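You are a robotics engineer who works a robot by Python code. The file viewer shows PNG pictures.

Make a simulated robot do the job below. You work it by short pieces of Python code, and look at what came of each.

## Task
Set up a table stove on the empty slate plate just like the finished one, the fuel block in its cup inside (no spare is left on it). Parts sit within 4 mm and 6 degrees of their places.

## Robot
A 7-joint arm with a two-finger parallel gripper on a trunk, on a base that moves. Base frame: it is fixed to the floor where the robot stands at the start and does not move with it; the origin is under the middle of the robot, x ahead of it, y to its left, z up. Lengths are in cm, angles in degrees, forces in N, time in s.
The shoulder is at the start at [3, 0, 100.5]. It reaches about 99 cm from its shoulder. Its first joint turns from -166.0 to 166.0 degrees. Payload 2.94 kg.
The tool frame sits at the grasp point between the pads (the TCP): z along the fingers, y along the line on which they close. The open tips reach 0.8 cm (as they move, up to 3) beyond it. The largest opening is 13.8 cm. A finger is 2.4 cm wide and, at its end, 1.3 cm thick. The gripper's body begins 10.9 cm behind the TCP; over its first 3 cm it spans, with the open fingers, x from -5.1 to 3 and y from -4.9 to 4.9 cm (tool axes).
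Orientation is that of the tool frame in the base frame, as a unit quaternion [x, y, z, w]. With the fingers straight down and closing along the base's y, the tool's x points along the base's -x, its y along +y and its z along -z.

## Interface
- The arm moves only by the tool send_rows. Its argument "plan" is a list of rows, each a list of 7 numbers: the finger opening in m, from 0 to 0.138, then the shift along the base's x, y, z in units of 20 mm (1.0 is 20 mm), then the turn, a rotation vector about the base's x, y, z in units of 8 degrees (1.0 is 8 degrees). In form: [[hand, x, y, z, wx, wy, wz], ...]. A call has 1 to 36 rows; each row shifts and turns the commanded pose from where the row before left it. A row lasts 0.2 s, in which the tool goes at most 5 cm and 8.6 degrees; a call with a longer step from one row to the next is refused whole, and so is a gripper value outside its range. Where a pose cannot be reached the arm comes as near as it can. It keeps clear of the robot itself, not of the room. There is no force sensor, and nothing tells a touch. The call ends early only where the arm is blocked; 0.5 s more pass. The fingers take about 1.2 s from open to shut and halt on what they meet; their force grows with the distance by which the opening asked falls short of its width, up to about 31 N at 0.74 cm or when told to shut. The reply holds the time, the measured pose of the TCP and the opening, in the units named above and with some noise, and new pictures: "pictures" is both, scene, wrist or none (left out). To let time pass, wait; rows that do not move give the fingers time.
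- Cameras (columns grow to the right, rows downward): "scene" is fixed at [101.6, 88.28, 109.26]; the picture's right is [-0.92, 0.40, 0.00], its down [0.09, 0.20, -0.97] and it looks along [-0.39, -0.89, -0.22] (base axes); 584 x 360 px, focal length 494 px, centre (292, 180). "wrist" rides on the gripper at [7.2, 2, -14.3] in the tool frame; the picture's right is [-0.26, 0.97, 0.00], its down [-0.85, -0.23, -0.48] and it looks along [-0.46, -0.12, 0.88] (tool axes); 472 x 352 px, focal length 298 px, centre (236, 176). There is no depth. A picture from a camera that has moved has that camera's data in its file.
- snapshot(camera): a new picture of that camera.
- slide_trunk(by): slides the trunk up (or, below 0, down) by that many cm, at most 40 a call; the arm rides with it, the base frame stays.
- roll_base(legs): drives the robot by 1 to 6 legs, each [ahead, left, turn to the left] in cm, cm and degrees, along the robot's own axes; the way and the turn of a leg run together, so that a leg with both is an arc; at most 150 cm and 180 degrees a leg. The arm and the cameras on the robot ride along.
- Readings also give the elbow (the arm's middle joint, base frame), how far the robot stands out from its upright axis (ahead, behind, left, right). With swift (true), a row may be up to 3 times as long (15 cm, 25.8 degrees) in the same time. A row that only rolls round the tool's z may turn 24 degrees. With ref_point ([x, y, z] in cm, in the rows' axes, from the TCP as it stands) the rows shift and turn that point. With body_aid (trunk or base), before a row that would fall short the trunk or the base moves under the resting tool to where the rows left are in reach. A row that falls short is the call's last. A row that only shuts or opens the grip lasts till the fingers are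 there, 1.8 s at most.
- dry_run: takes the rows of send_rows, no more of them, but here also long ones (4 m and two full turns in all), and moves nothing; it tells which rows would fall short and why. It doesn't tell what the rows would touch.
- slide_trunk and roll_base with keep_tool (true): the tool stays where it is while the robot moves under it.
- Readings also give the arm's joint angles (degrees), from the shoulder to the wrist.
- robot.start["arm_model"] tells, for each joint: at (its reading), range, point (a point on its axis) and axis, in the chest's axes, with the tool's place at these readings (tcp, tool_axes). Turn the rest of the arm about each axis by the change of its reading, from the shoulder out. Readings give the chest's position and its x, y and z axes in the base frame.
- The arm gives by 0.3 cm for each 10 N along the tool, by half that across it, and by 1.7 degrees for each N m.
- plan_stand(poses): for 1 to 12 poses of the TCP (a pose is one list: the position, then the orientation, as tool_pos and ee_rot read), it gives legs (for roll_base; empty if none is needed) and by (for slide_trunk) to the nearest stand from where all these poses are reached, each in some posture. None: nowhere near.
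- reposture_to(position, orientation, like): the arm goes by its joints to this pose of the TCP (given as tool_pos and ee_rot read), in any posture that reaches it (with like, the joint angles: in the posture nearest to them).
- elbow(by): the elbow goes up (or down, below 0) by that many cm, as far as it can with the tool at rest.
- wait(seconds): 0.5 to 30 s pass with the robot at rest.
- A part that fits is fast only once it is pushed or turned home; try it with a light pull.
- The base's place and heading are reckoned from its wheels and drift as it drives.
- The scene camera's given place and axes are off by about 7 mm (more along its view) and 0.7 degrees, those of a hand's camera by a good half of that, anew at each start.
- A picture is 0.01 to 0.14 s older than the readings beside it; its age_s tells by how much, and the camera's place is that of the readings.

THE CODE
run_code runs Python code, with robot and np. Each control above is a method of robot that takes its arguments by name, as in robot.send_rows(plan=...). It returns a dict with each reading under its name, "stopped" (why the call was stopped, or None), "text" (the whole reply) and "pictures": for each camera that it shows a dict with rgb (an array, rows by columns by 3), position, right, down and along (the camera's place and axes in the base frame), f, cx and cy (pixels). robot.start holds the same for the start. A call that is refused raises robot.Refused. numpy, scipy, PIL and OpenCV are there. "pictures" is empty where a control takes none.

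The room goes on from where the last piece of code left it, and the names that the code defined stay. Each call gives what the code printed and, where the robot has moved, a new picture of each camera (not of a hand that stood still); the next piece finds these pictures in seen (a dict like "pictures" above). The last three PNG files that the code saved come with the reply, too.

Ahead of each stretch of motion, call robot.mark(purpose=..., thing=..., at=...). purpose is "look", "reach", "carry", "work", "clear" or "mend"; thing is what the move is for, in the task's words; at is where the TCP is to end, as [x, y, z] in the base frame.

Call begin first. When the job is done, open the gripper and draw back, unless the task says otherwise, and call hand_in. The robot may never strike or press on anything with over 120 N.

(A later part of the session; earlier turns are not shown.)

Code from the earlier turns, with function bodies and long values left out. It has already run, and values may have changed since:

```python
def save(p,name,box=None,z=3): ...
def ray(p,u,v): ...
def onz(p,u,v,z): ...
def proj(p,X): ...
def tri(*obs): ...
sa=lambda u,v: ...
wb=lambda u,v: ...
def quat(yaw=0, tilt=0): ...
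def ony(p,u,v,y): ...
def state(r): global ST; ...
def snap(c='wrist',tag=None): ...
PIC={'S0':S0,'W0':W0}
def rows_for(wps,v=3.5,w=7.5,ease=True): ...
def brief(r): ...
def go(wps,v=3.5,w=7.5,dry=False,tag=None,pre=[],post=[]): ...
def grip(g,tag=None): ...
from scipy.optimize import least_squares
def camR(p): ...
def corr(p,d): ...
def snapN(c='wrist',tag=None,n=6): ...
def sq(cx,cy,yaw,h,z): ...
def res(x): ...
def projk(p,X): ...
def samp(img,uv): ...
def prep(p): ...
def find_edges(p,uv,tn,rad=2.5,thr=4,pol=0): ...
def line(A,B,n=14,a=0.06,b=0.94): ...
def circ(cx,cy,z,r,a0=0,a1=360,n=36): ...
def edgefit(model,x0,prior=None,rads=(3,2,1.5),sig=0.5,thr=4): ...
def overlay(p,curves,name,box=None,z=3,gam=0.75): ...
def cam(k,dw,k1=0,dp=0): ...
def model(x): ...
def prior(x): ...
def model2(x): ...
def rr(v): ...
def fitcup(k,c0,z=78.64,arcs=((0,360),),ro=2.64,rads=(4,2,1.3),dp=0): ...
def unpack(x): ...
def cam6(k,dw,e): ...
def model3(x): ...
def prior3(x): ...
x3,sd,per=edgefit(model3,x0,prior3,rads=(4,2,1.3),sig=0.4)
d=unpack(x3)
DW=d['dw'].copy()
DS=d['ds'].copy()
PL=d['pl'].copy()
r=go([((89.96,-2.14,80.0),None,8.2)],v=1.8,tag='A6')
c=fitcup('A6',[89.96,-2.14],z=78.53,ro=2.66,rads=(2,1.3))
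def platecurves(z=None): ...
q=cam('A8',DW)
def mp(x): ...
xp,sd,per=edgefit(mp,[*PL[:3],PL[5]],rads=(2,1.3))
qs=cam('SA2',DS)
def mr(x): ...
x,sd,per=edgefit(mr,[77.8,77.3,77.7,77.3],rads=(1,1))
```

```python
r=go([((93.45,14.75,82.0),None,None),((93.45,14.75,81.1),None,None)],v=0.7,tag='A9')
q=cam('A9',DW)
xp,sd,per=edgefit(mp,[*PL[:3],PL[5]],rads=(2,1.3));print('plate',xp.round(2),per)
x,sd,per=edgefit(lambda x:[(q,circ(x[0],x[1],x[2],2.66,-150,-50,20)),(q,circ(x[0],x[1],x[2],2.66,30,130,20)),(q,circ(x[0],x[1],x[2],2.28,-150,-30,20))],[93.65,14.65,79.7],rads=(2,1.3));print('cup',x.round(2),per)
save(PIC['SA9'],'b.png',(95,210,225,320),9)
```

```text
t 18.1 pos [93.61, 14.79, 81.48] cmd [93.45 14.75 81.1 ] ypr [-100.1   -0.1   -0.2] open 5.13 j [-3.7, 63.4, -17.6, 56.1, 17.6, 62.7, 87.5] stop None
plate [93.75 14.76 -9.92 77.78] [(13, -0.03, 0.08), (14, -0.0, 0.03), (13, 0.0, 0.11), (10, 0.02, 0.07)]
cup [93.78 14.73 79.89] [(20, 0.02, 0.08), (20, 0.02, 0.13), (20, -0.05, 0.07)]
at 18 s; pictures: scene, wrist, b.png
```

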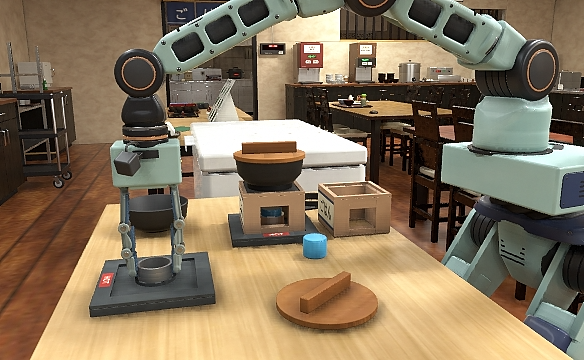

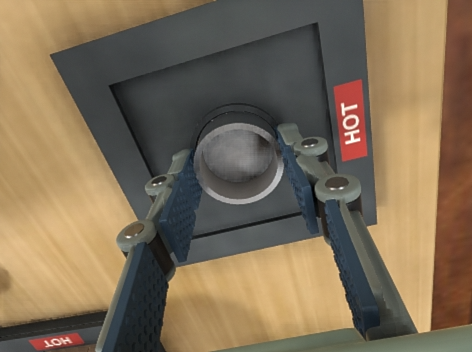

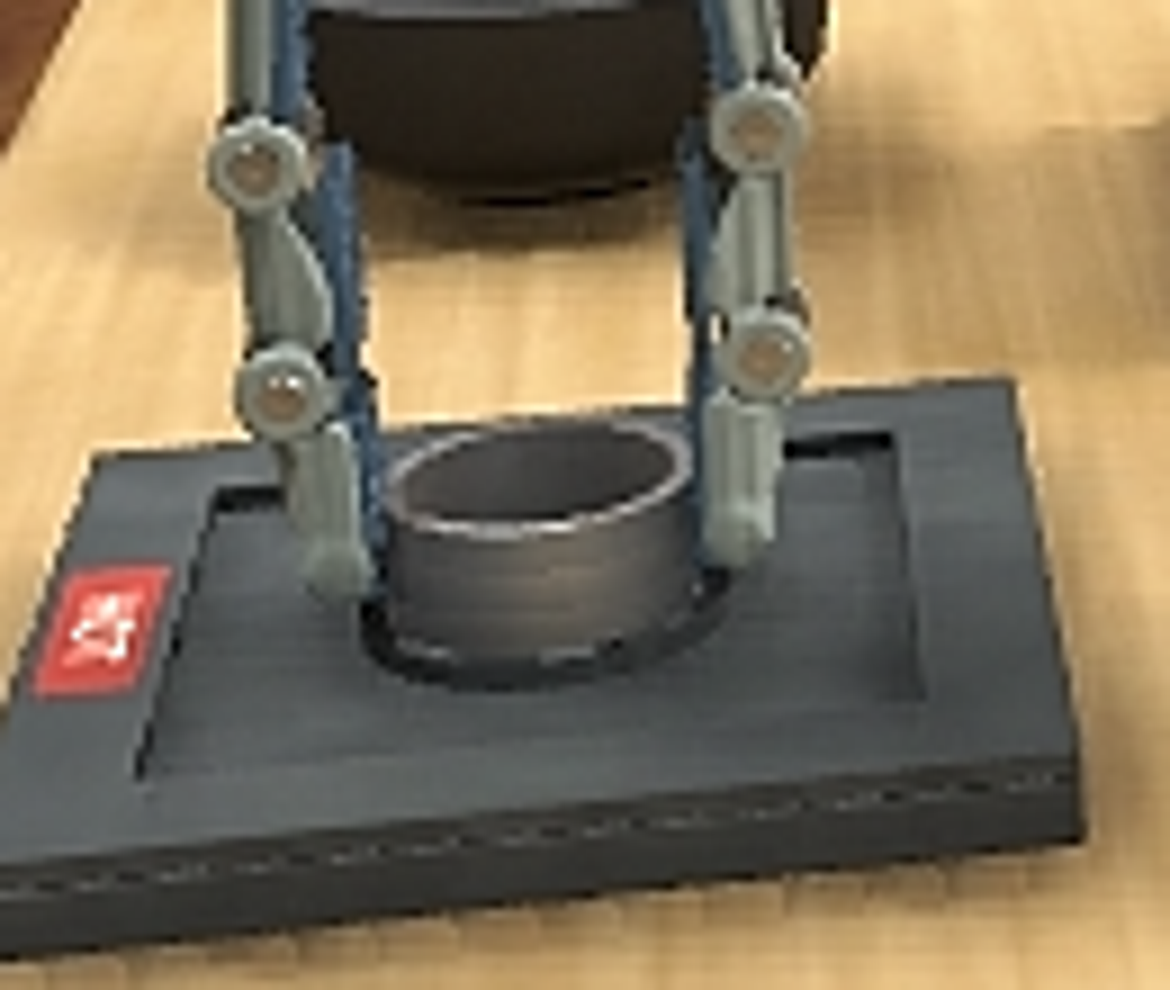

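```python
d=unpack(x3)
qa=cam6('A1',DW,d['dp']['A1']);qw=cam6('W2',DW,d['dp']['W2']);qs=cam('SA9',DS)
X,e=tri((qa,181/3,184/3),(qw,307/3,432/3),(qs,70+980/4,120+470/4));print(X,e)
def mf(x):
    return [(qa,circ(*x[:4],-140,-20,14)),(qw,circ(*x[:4],-110,20,14)),(qs,circ(*x[:4],-170,-50,12)),(qa,circ(x[0],x[1],x[4],x[3],40,120,10)),(qs,circ(x[0],x[1],x[4],x[3],10,110,12))]
FU,sd,per=edgefit(mf,[*X,2.05,76.2],rads=(2,1.3));print(FU.round(2),per)
overlay(qa,[circ(*FU[:4]),circ(FU[0],FU[1],FU[4],FU[3])],'a.png',(30,25,110,95),10)
overlay(cam('SA9',DS),[circ(*FU[:4]),circ(FU[0],FU[1],FU[4],FU[3]),circ(PL[0],PL[1],79.89,2.66),circ(PL[0],PL[1],77.77,3.13)],'b.png',(125,195,335,300),7)
```

```text
[65.13 12.85 79.15] [0.04, 0.25, 0.22]
[65.26 12.83 79.38  2.05 75.94] [(14, 0.05, 0.07), (14, -0.04, 0.16), (12, 0.03, 0.15), (10, -0.02, 0.06), (12, 0.01, 0.16)]
at 18 s; pictures: a.png, b.png
```

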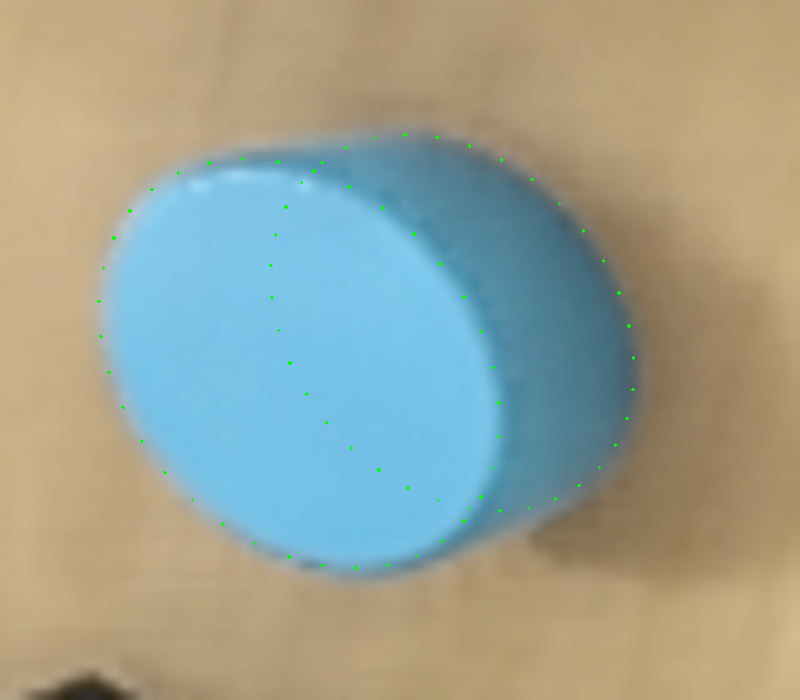

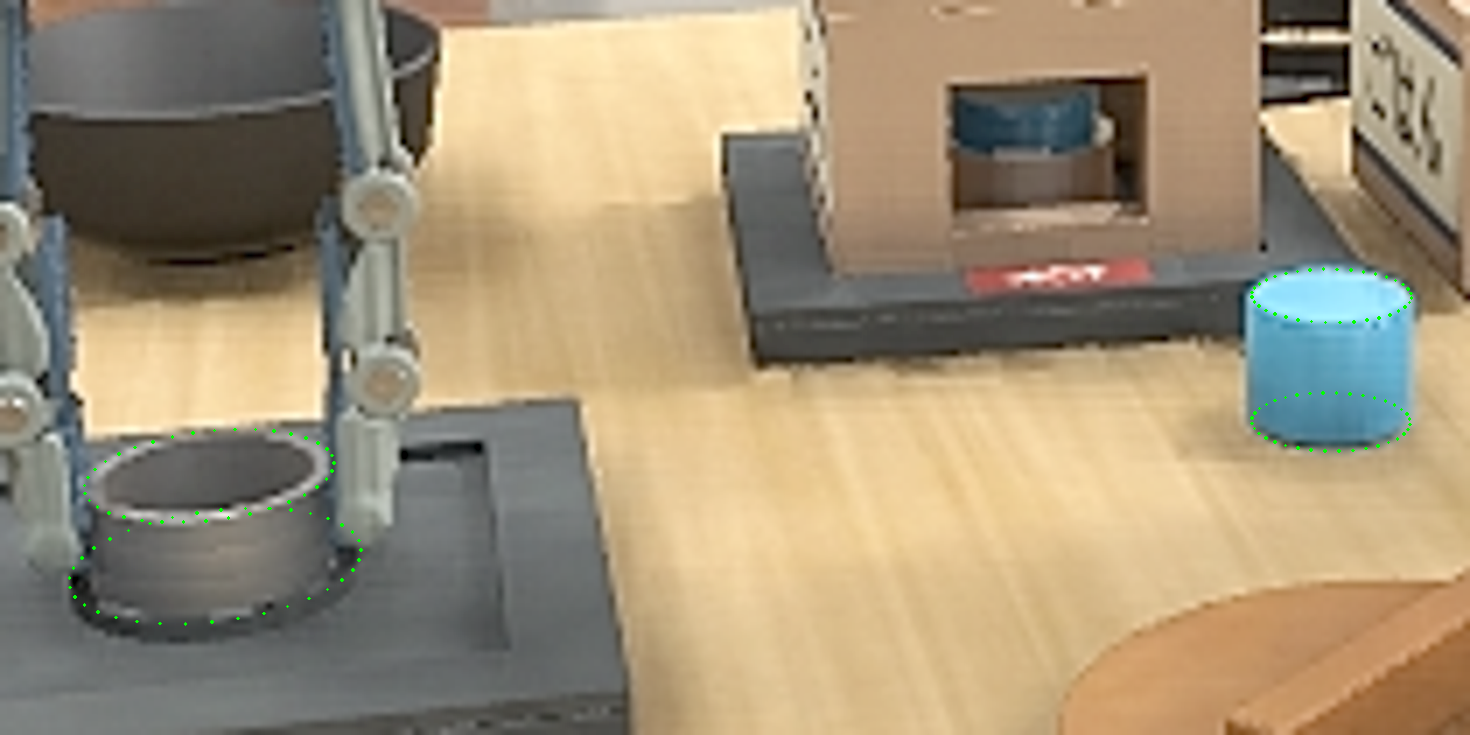

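```python
q=cam('A9',DW)
x,sd,per=edgefit(lambda x:[(q,circ(93.78,14.73,x[0],2.28,-150,-30,20))],[77.75],rads=(3,1.5),thr=2);print('cup floor',x,per)
robot.mark(purpose='clear',thing='fuel cup',at=[93.0,14.7,85.5])
go([((93.45,14.75,84.2),None,7.4),((91,14.6,86),None,7.4)],v=2.5,pre=[[0.074,0,0,0,0,0,0]],tag='B0')
q=cam('B0',DW)
def mp2(x):
    O=sq(x[0],x[1],x[2],PL[3],x[3]);return [(q,line(O[1],O[2],14,.03,.55)),(q,line(O[1],O[0],14,.03,.55)),(q,line(O[2],O[3],8,.15,.4)),(q,line(O[0],O[3],10,.15,.6))]
xp,sd,per=edgefit(mp2,[*PL[:3],PL[5]],rads=(3,1.3));print('plate',xp.round(2),per)
overlay(q,platecurves()+[circ(PL[0],PL[1],79.85,2.66)],'a.png',None,3)
save(PIC['SB0'],'b.png',(95,210,225,320),9)
```

```text
cup floor [77.69529519] [(18, -0.01, 0.41)]
t 20.2 pos [91.05, 14.6, 86.1] cmd [91.  14.6 86. ] ypr [-100.1   -0.1   -0.2] open 7.43 j [-5.0, 54.8, -18.4, 65.2, 16.8, 62.3, 86.4] stop None
plate [ 93.7   14.53 -10.07  77.87] [(8, 0.06, 0.09), (14, 0.02, 0.05), (6, -0.07, 0.11), (10, -0.07, 0.09)]
at 20 s; pictures: scene, wrist, a.png, b.png
```

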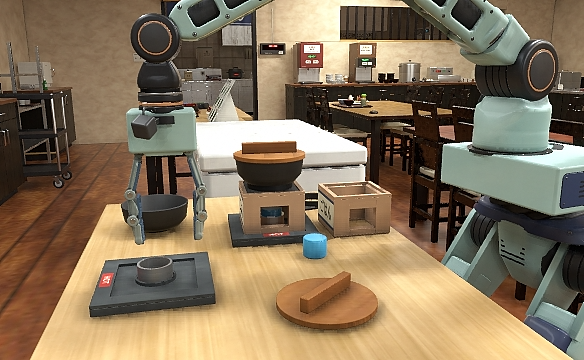

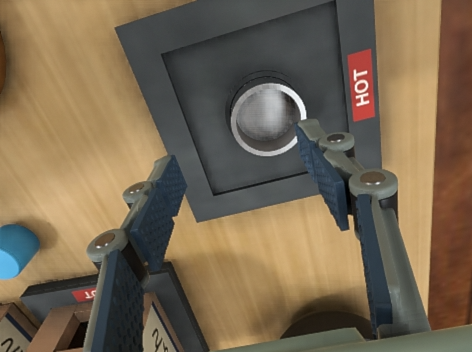

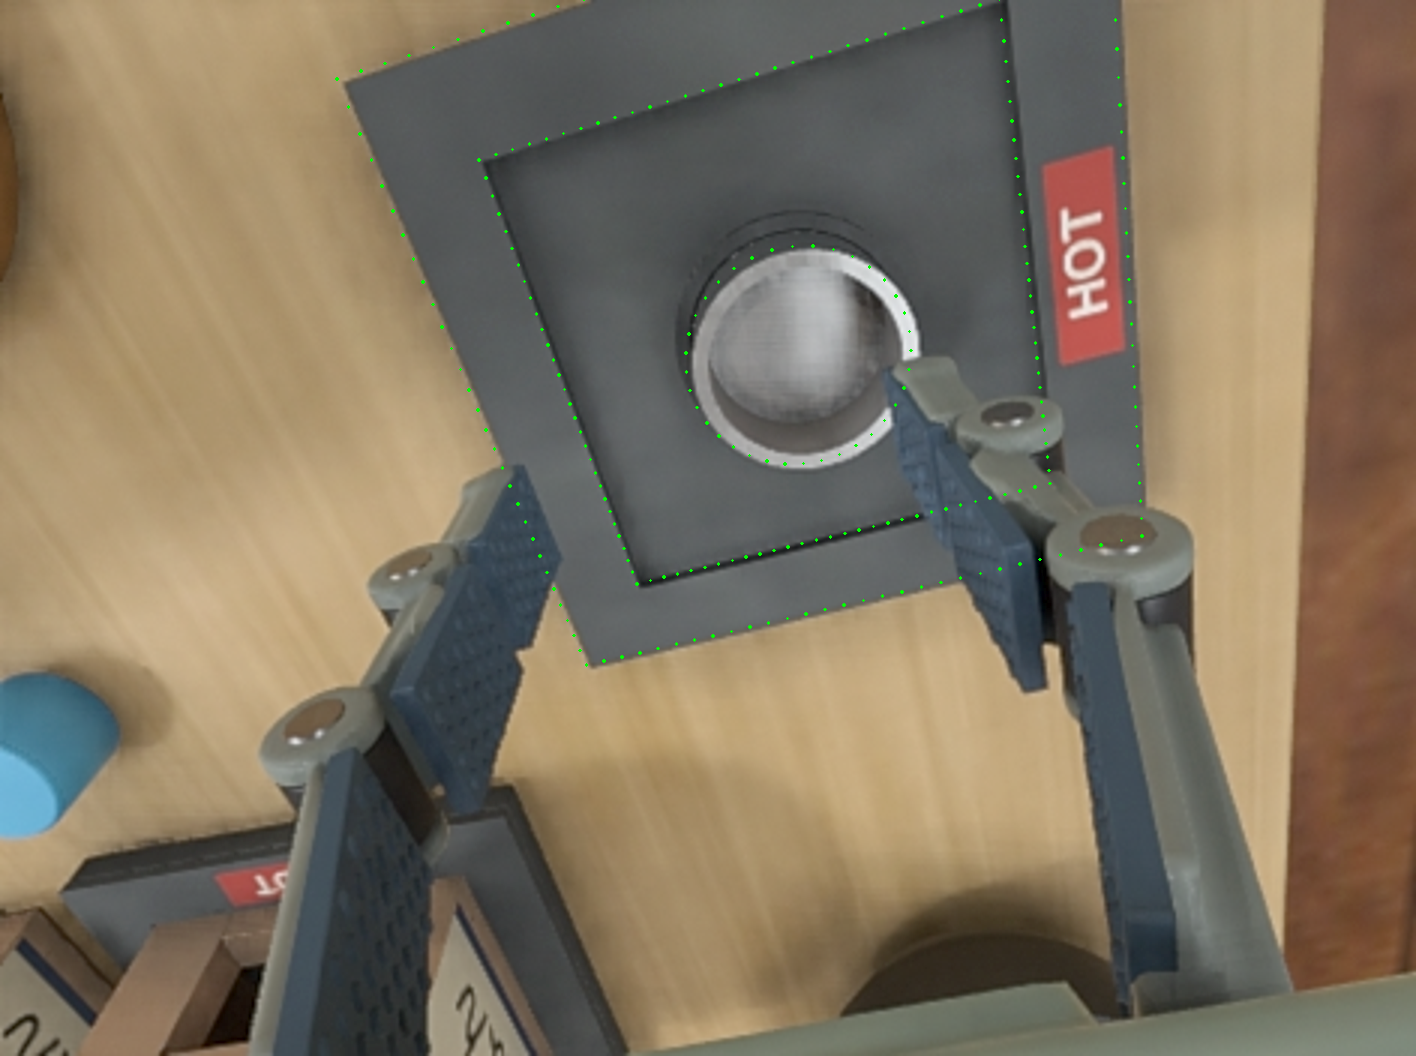

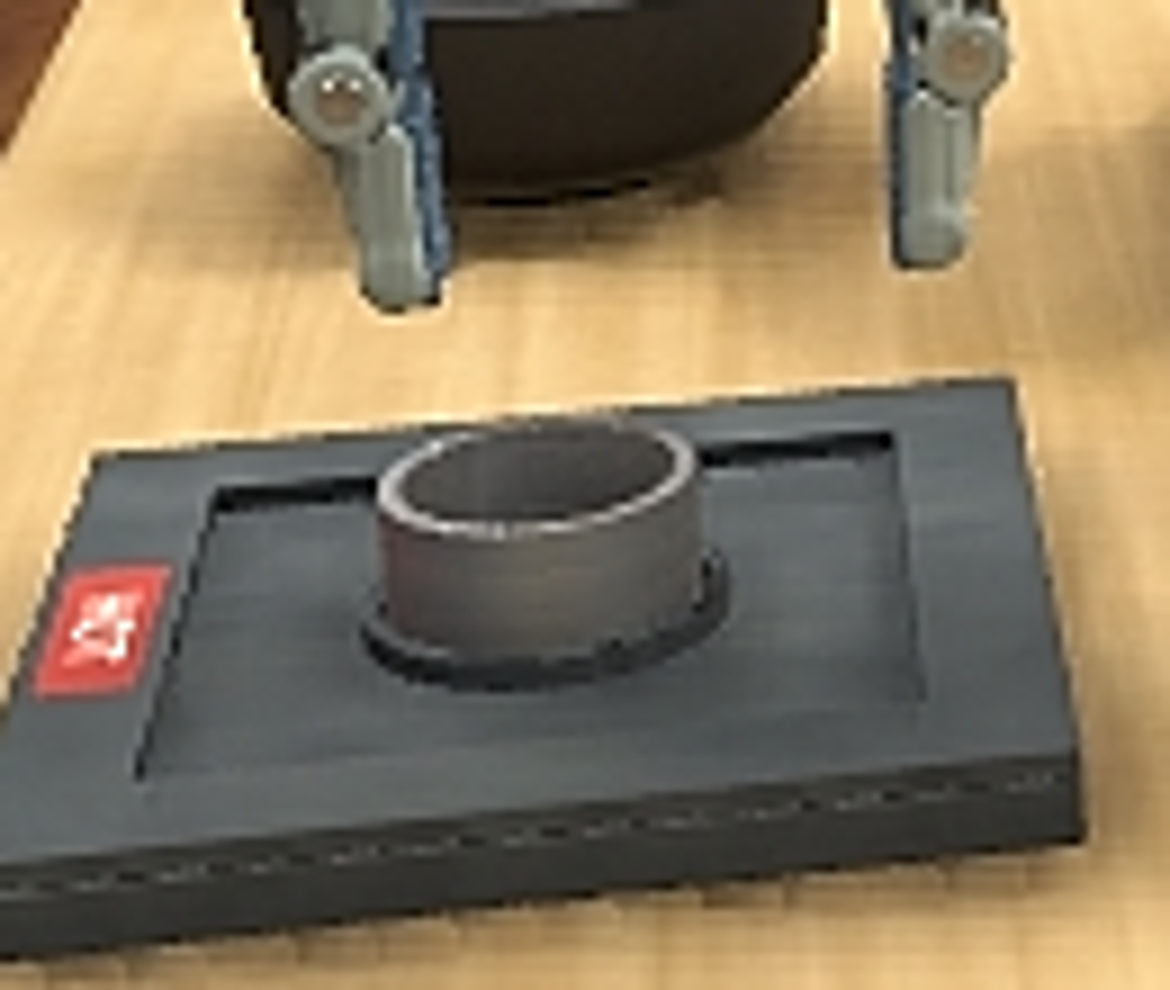

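```python
robot.mark(purpose='reach',thing='fuel block',at=[65.25,12.85,81.4])
go([((69,13.4,86.5),None,7.4),((65.25,12.9,84.8),None,7.4)],v=4,tag='B1')
q=cam('B1',DW)
x,sd,per=edgefit(lambda x:[(q,circ(x[0],x[1],x[2],2.05,-190,-10,20)),(q,circ(x[0],x[1],x[2],2.03,30,130,14))],FU[:3],rads=(5,2,1.3));print(x.round(2),per)
overlay(q,[circ(*x,2.05),circ(x[0],x[1],76.1,2.1)],'a.png',None,3)
```

```text
t 22.3 pos [65.34, 12.91, 84.75] cmd [65.25 12.9  84.8 ] ypr [-100.    -0.3   -0.2] open 7.43 j [-7.5, 24.1, -20.4, 126.4, 15.7, 31.6, 75.5] stop None
[65.36 12.93 79.63] [(20, 0.01, 0.16), (13, 0.01, 0.25)]
at 22 s; pictures: scene, wrist, a.png
```

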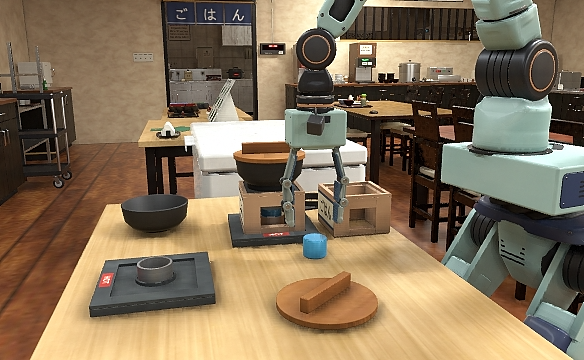

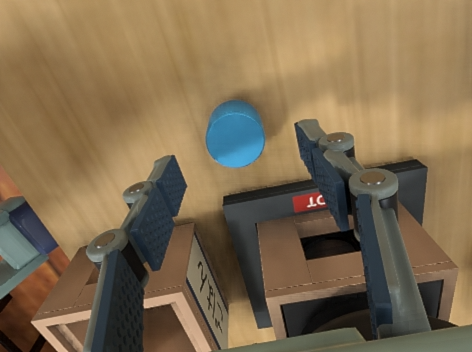

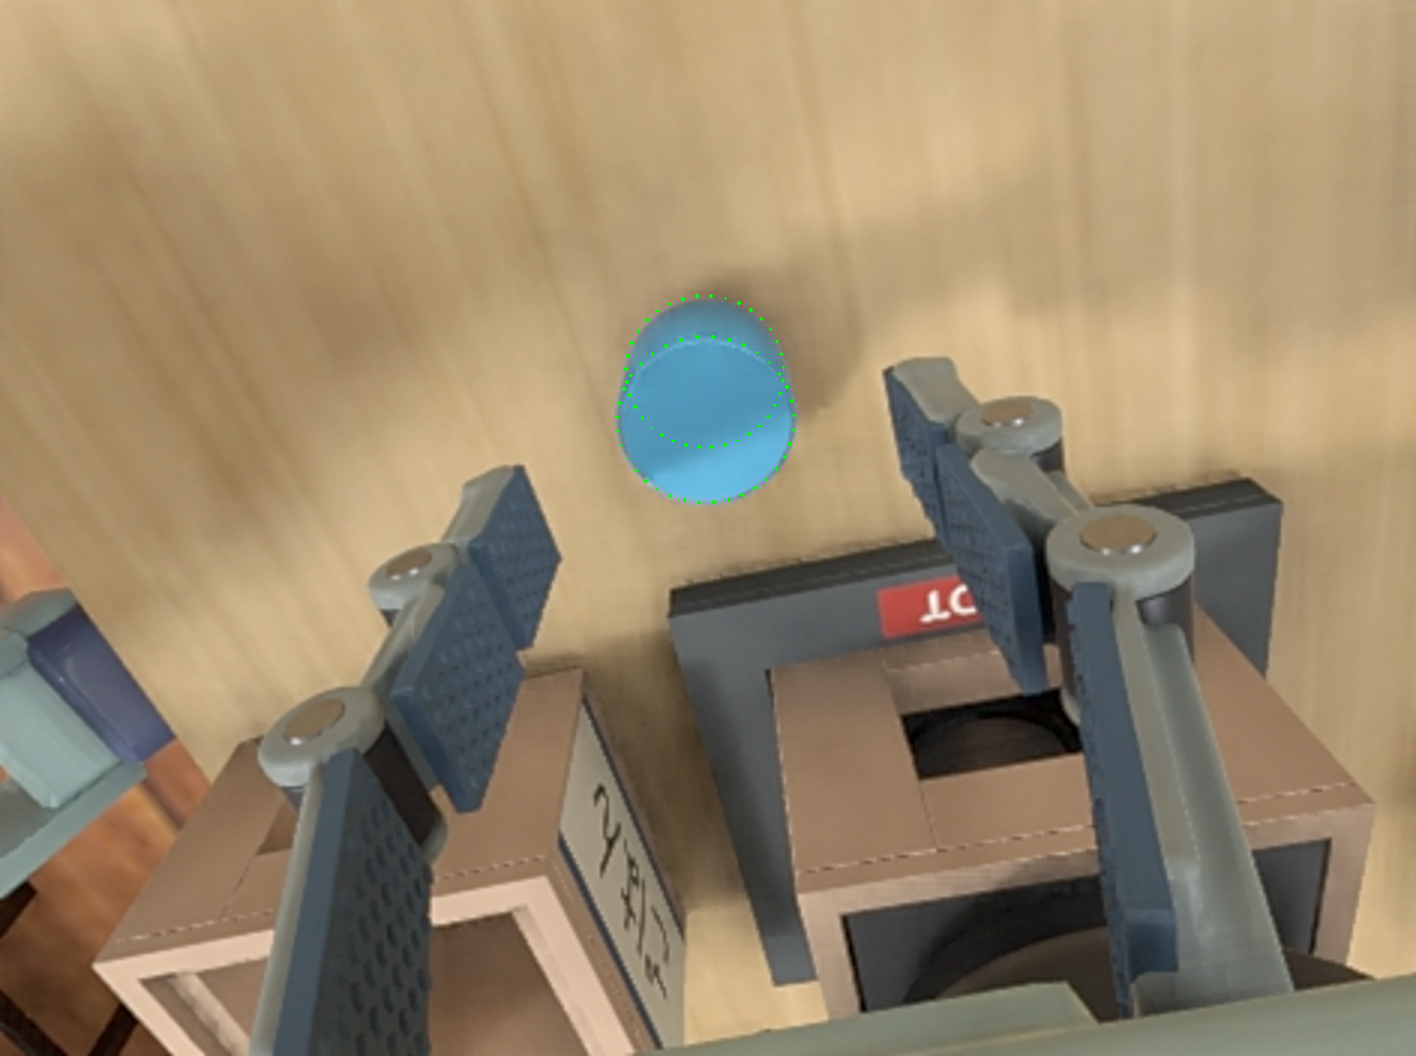

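```python
r=go([((65.25,12.85,81.35),None,7.4)],v=1.8,tag='B2')
q=cam('B2',DW)
x,sd,per=edgefit(lambda x:[(q,circ(x[0],x[1],x[2],2.08,-190,-10,20)),(q,circ(x[0],x[1],x[2],2.05,30,130,14))],[65.3,12.85,79.4],rads=(4,2,1.3));print(x.round(2),per)
if abs(r['tool_pos'][2]-81.35)<0.3 and np.linalg.norm(x[:2]-[65.3,12.85])<0.35 and per[0][0]>15:
    grip(3.6,tag='B3')
    save(PIC['B3'],'a.png',(120,60,360,280),5)
    save(PIC['SB3'],'b.png',(265,185,365,275),10)
```

```text
t 23.3 pos [65.26, 12.78, 81.44] cmd [65.25 12.85 81.35] ypr [-100.1   -0.1   -0.2] open 7.43 j [-5.2, 28.9, -17.7, 126.7, 18.8, 26.7, 72.9] stop None
[65.41 12.82 79.38] [(20, -0.07, 0.24), (12, 0.02, 0.11)]
t 24.6 pos [65.24, 12.77, 81.42] cmd [65.25 12.85 81.35] ypr [-100.1   -0.1   -0.2] open 4.19 j [-5.1, 28.9, -17.7, 126.7, 18.8, 26.7, 72.8] stop None
at 25 s; pictures: scene, wrist, a.png, b.png
```

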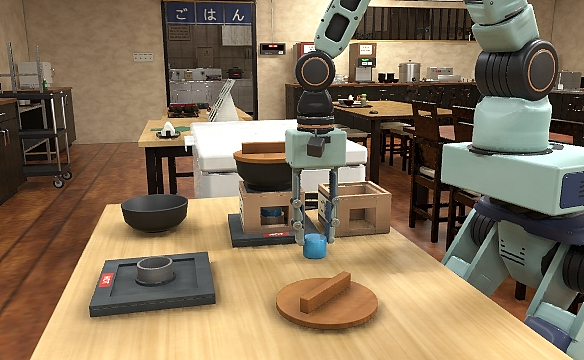

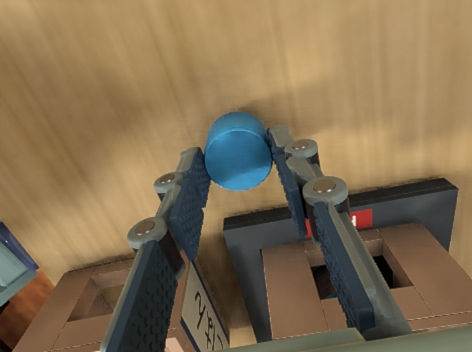

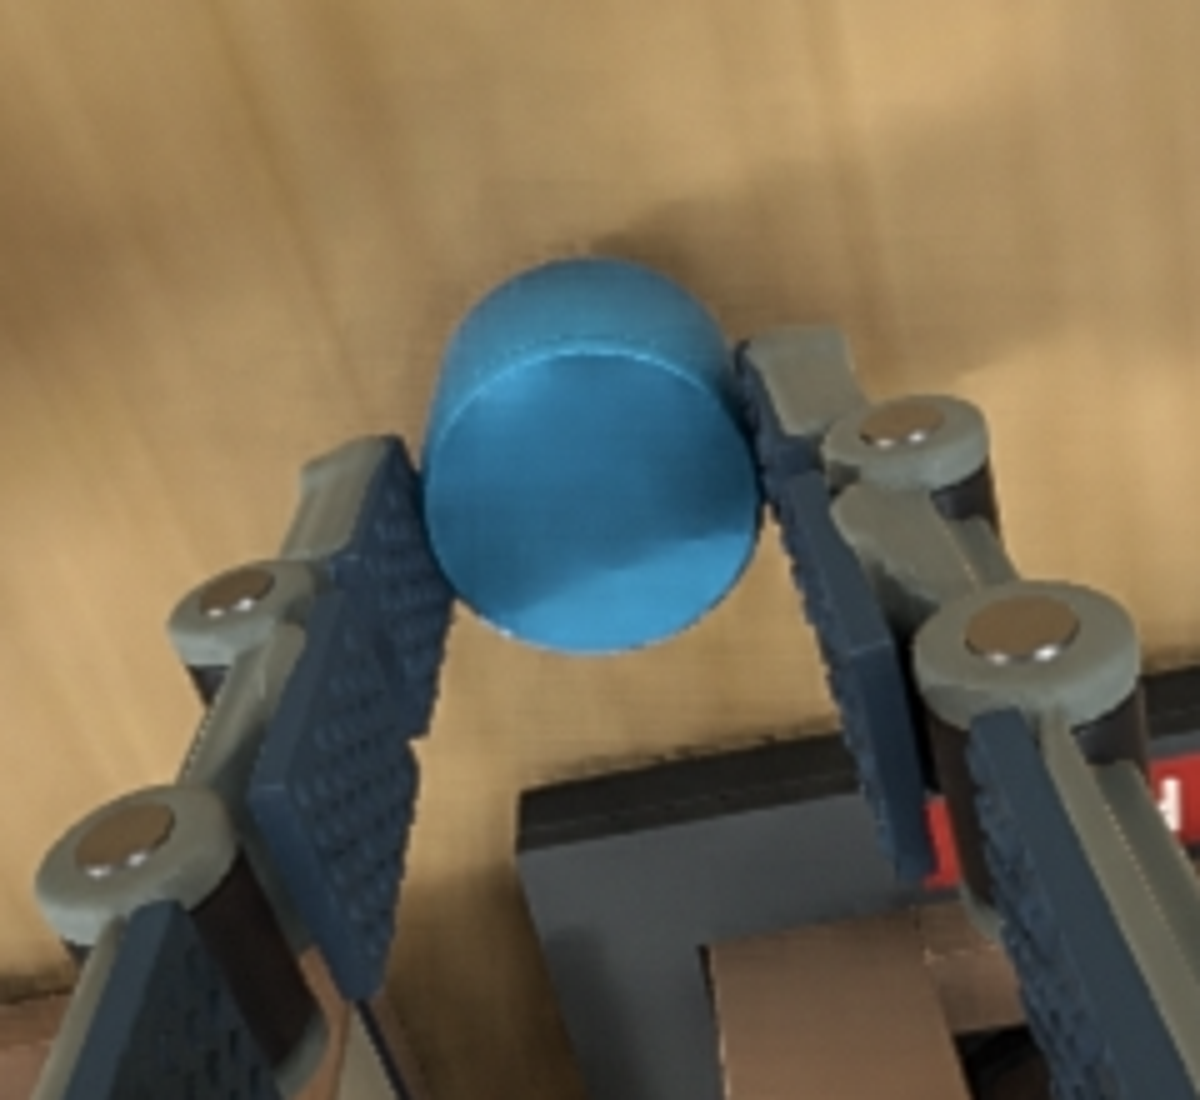

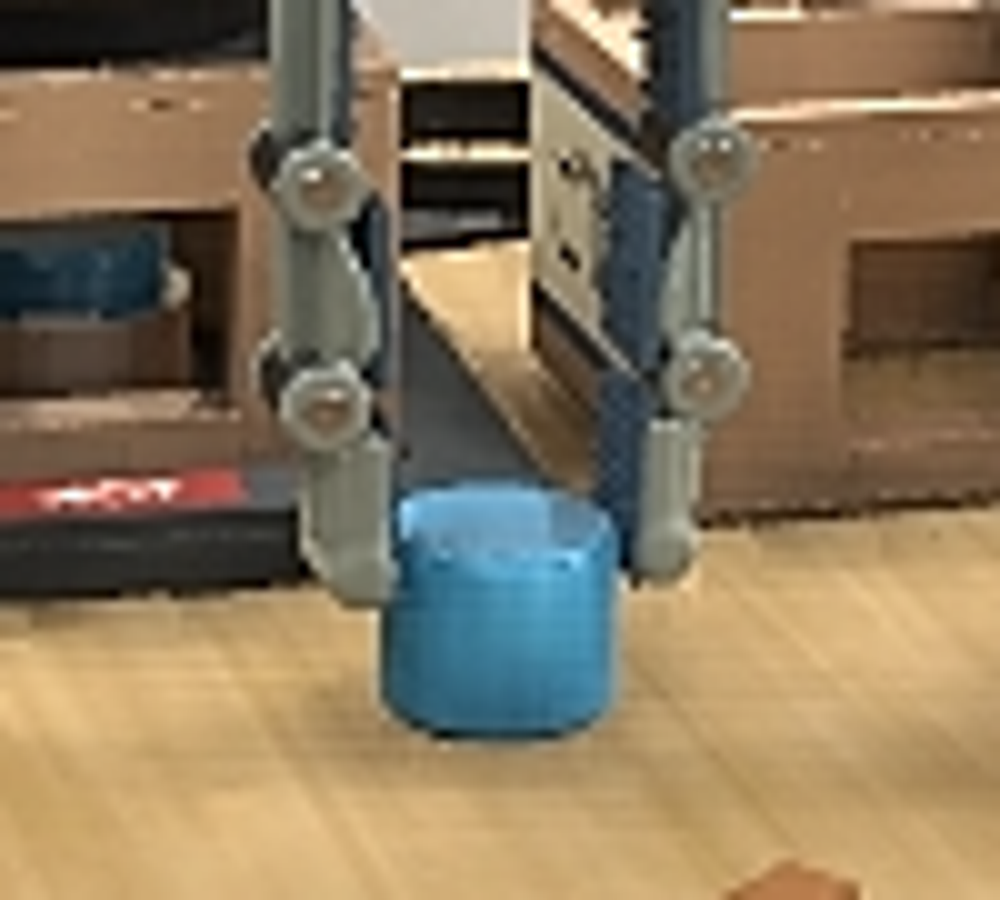

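```python
robot.mark(purpose='carry',thing='fuel block',at=[93.45,14.7,83.05])
go([((66,12.9,85),None,None),((71,13.3,87.8),None,None),((90.5,14.5,87.8),None,None),((93.45,14.68,86.1),None,None)],v=3.8,tag='B4')
q=cam('B4',DW)
def mp3(x):
    O=sq(x[0],x[1],x[2],PL[3],x[3]);return [(q,line(O[1],O[2],14,.03,.55)),(q,line(O[1],O[0],14,.03,.55)),(q,line(O[2],O[3],10,.15,.55)),(q,line(O[0],O[3],10,.35,.65))]
xp,sd,per=edgefit(mp3,[*PL[:3],PL[5]],rads=(3,1.3));print('plate',xp.round(2),per)
x,sd,per=edgefit(lambda x:[(q,circ(x[0],x[1],x[2],2.1,-160,-40,20)),(q,circ(x[0],x[1],x[2]-3.25,2.05,30,130,14))],[93.6,14.65,84.1],rads=(3,2,1.3));print('fuel',x.round(2),per)
overlay(q,[circ(*x,2.1),circ(x[0],x[1],x[2]-3.25,2.05),circ(xp[0],xp[1],xp[3]+2.08,2.66)],'a.png',(150,60,330,230),7)
save(PIC['SB4'],'b.png',(95,200,225,310),9)
```

```text
t 27.3 pos [93.33, 14.63, 86.02] cmd [93.45 14.68 86.1 ] ypr [-100.1   -0.1   -0.2] open 4.19 j [-4.3, 59.3, -19.0, 56.3, 17.6, 66.7, 87.4] stop None
plate [93.69 14.69 -9.95 77.81] [(13, 0.03, 0.07), (14, 0.01, 0.04), (10, -0.0, 0.06), (9, -0.03, 0.05)]
fuel [93.58 14.82 84.29] [(19, -0.02, 0.28), (13, 0.03, 0.15)]
at 27 s; pictures: scene, wrist, a.png, b.png
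```

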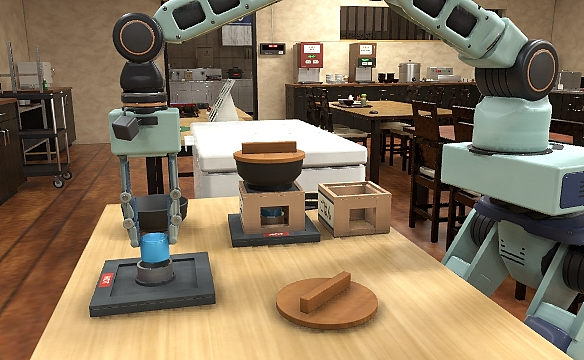

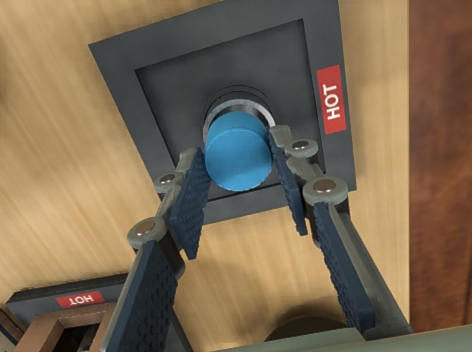

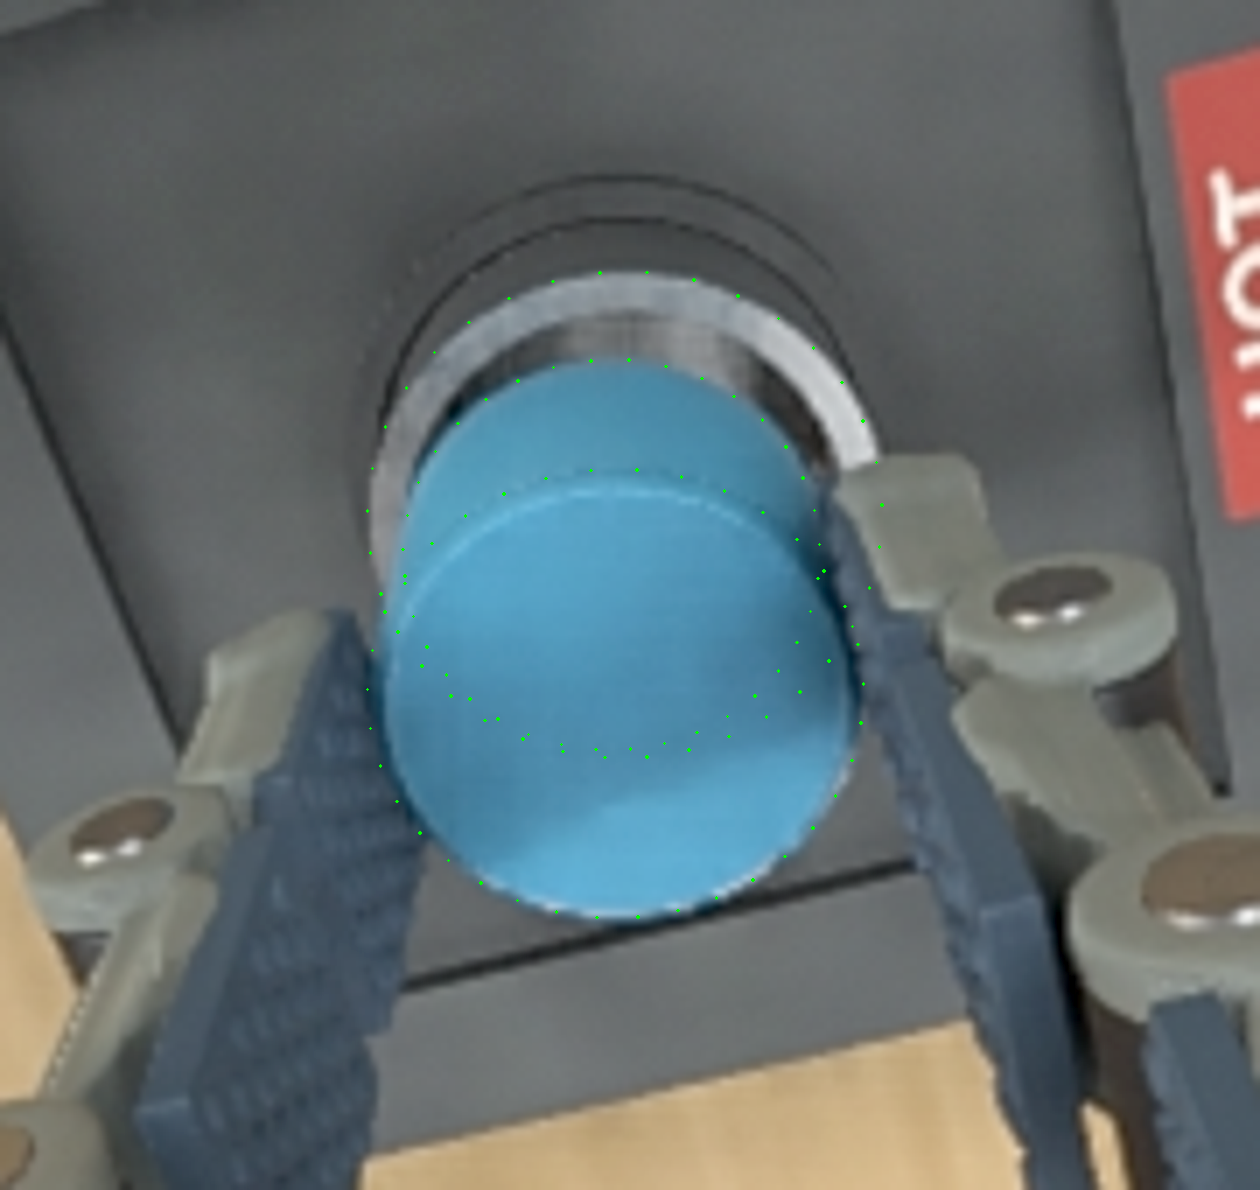

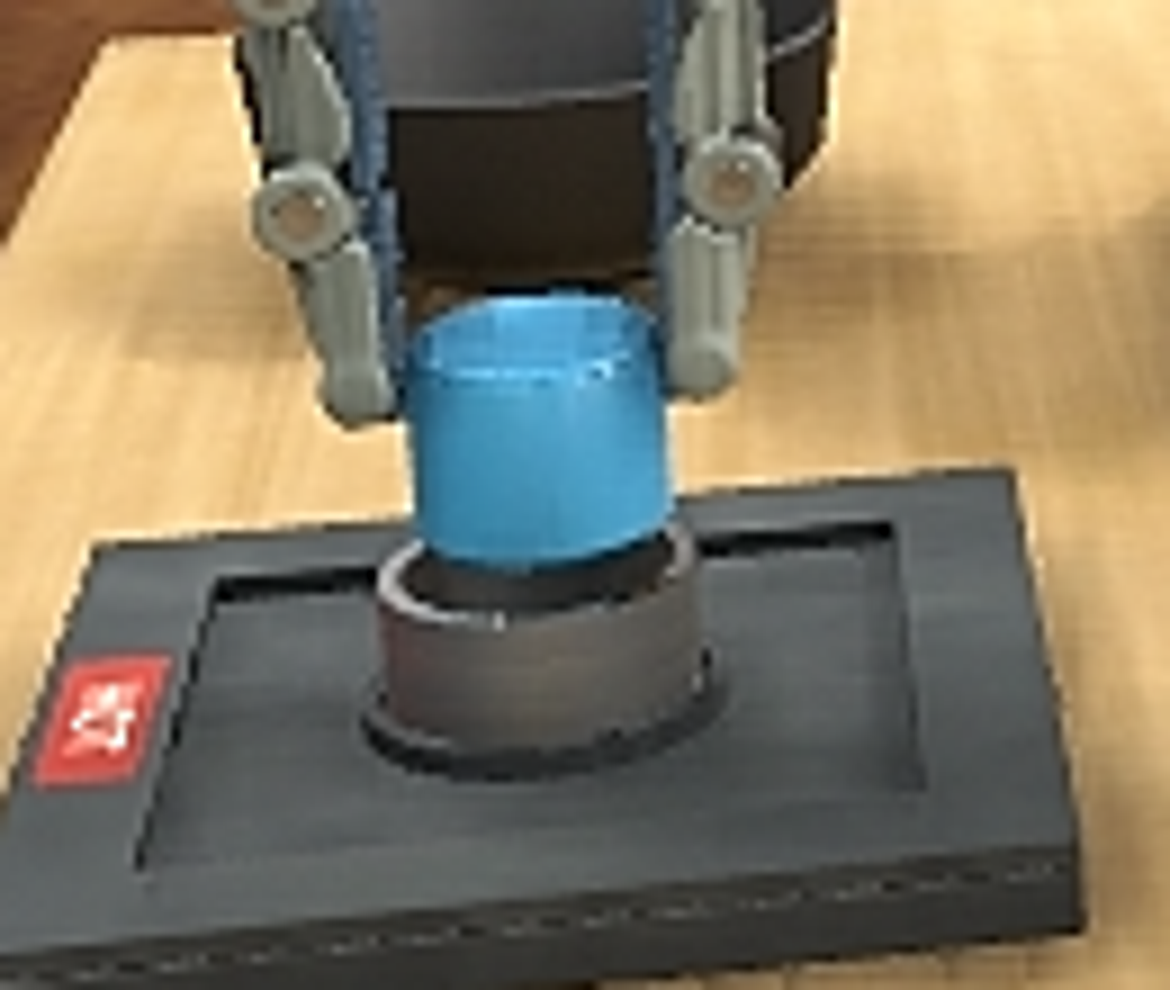

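```python
r=go([((93.55,14.62,85.5),None,None),((93.55,14.62,83.0),None,None)],v=0.9,tag='B5')
q=cam('B5',DW)
xp,sd,per=edgefit(mp3,[*PL[:3],PL[5]],rads=(3,1.3));print('plate',xp.round(2),per)
x,sd,per=edgefit(lambda x:[(q,circ(x[0],x[1],x[2],2.1,-160,-40,20))],[93.65,14.65,81.1],rads=(3,2,1.3));print('fuel',x.round(2),per)
save(PIC['B5'],'a.png',(150,60,330,230),6)
save(PIC['SB5'],'b.png',(95,200,225,310),9)
```

```text
t 28.5 pos [93.58, 14.53, 83.3] cmd [93.55 14.62 83.  ] ypr [-100.1   -0.1   -0.2] open 4.19 j [-3.9, 62.1, -18.6, 55.8, 18.0, 64.5, 87.2] stop None
plate [93.73 14.68 -9.87 77.9 ] [(13, 0.03, 0.09), (14, 0.05, 0.06), (10, -0.08, 0.12), (10, -0.06, 0.06)]
fuel [93.78 14.41 81.02] [(19, -0.03, 0.19)]
at 29 s; pictures: scene, wrist, a.png, b.png
```

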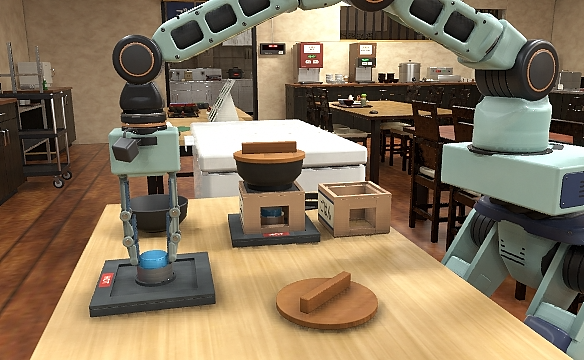

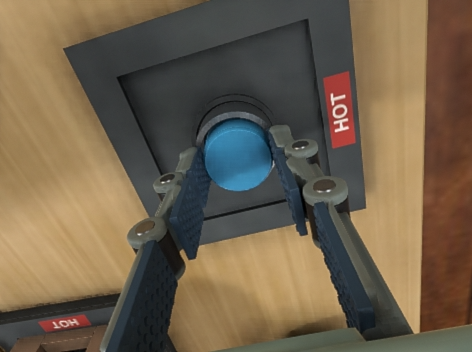

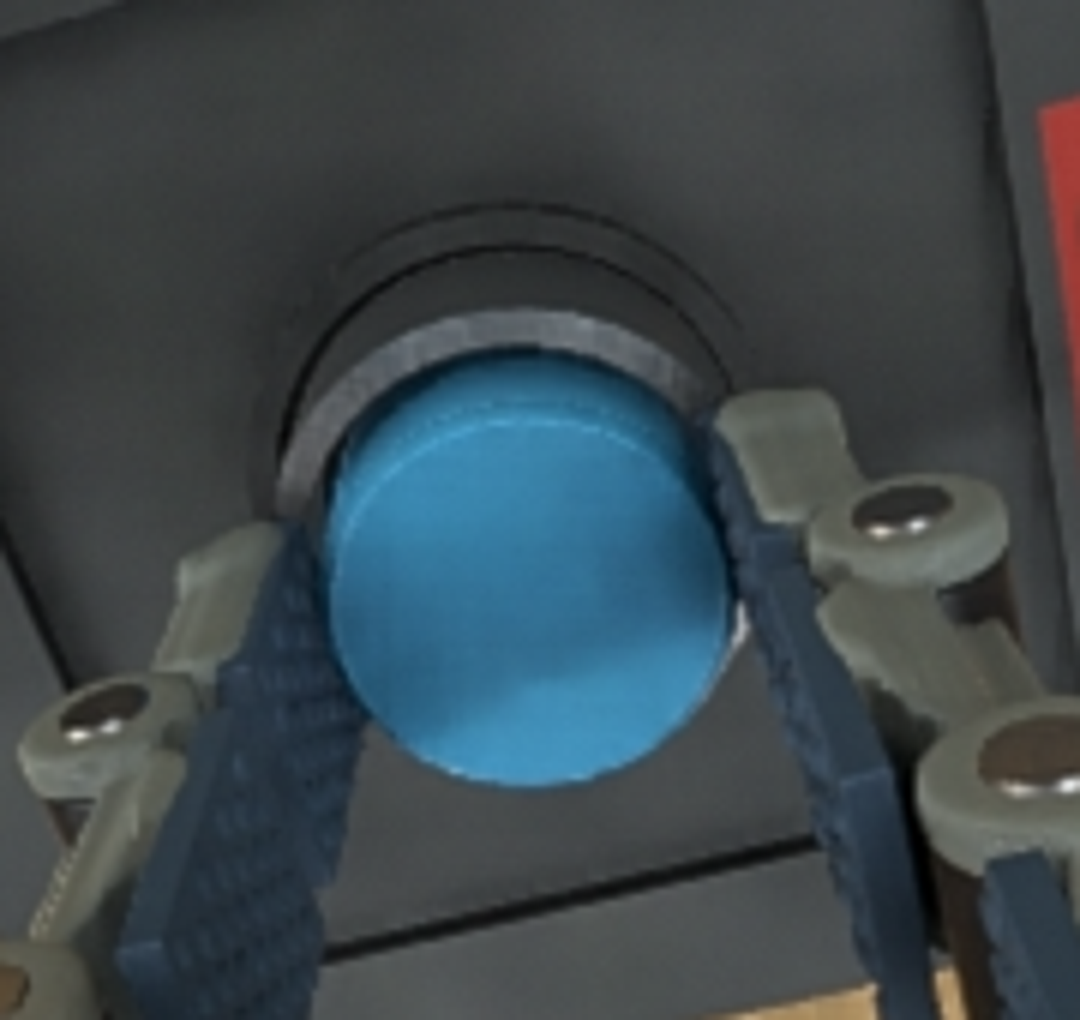

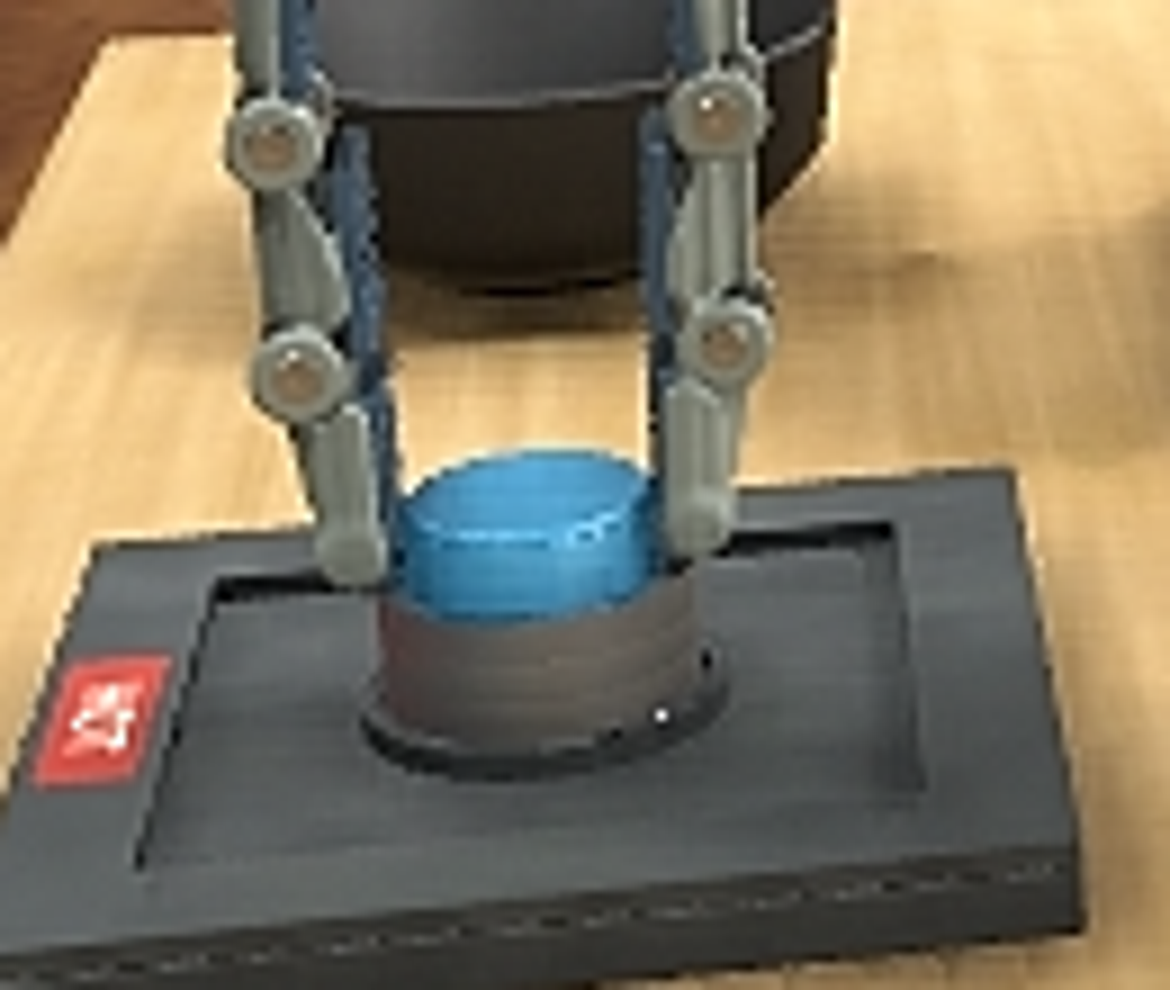

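```python
qb=cam('B1',DW);qs=cam('SB5',DS)
obs=[(qb,'t',2,(551/3,858/3)),(qb,'t',1,(95/3,966/3)),(qb,'b',2,(583/3,670/3)),(qb,'b',1,(248/3,740/3))]+[(qs,k,i,(200+u/7,130+v/7)) for k,i,(u,v) in[('t',2,(940,472)),('t',1,(1340,447)),('t',3,(828,378)),('t',0,(1188,358)),('b',2,(942,752)),('b',1,(1325,722))]]
def rh(x):
    T=sq(*x[:4],x[4]);B=sq(*x[:4],x[5]);return np.concatenate([projk(q,(T if k=='t' else B)[i])[0]-uv for q,k,i,uv in obs])
f=least_squares(rh,[52,1.5,-10,5.85,84.5,76.1]);HO=f.x;print(HO.round(2),f.fun.round(1))
wp=[((93.3,14.6,87.5),None,8),((76,17,96),quat(-65),13.8),((57,11,98),quat(-22),13.8),((HO[0],HO[1],91),quat(HO[2]),13.8)]
go(wp+[((HO[0],HO[1],83.5),None,13.8)],v=4,dry=True)
```

```text
[50.9   1.15 -9.97  6.02 84.18 76.11] [-1.3  3.4  1.2 -1.9  0.8 -2.6 -1.9  0.8 -0.1  0.8 -0.1  0.5 -1.1  0.5 -0.9  0.2 -0.9 -0.1  0.5 -0.7]
19 every row is in reach
at 29 s; pictures: scene, wrist
```

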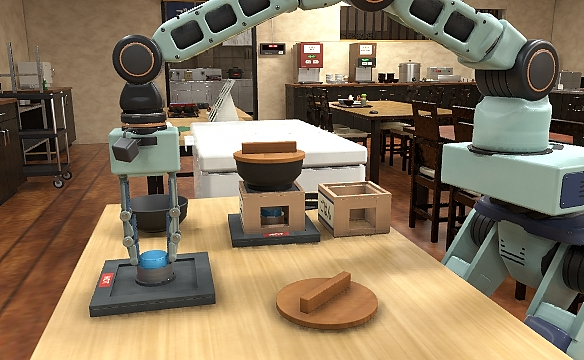

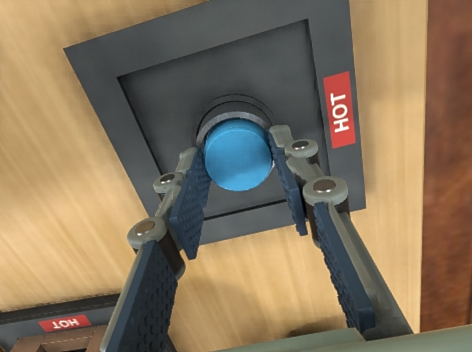

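```python
robot.mark(purpose='clear',thing='fuel block',at=[93.3,14.6,87.5])
go([((93.55,14.62,86.3),None,7),((92.5,14.7,88),None,8)],v=2.6,pre=[[0.07,0,0,0,0,0,0]],tag='B6')
robot.mark(purpose='reach',thing='stove housing',at=[HO[0],HO[1],82.5])
go(wp[1:],v=4,tag='C1')
save(PIC['C1'],'a.png',None,3)
save(PIC['B6'],'b.png',(100,0,380,240),4)
```

```text
t 30.3 pos [92.51, 14.67, 87.97] cmd [92.5 14.7 88. ] ypr [-100.1   -0.3   -0.2] open 8.05 j [-4.7, 56.3, -19.2, 58.9, 17.2, 67.1, 87.1] stop None
t 34.0 pos [50.85, 1.02, 90.95] cmd [50.9   1.15 91.  ] ypr [-10.3   0.1   0.1] open 13.74 j [12.6, 4.5, -27.1, 139.2, 3.3, 37.0, -32.0] stop None
at 34 s; pictures: scene, wrist, a.png, b.png
```

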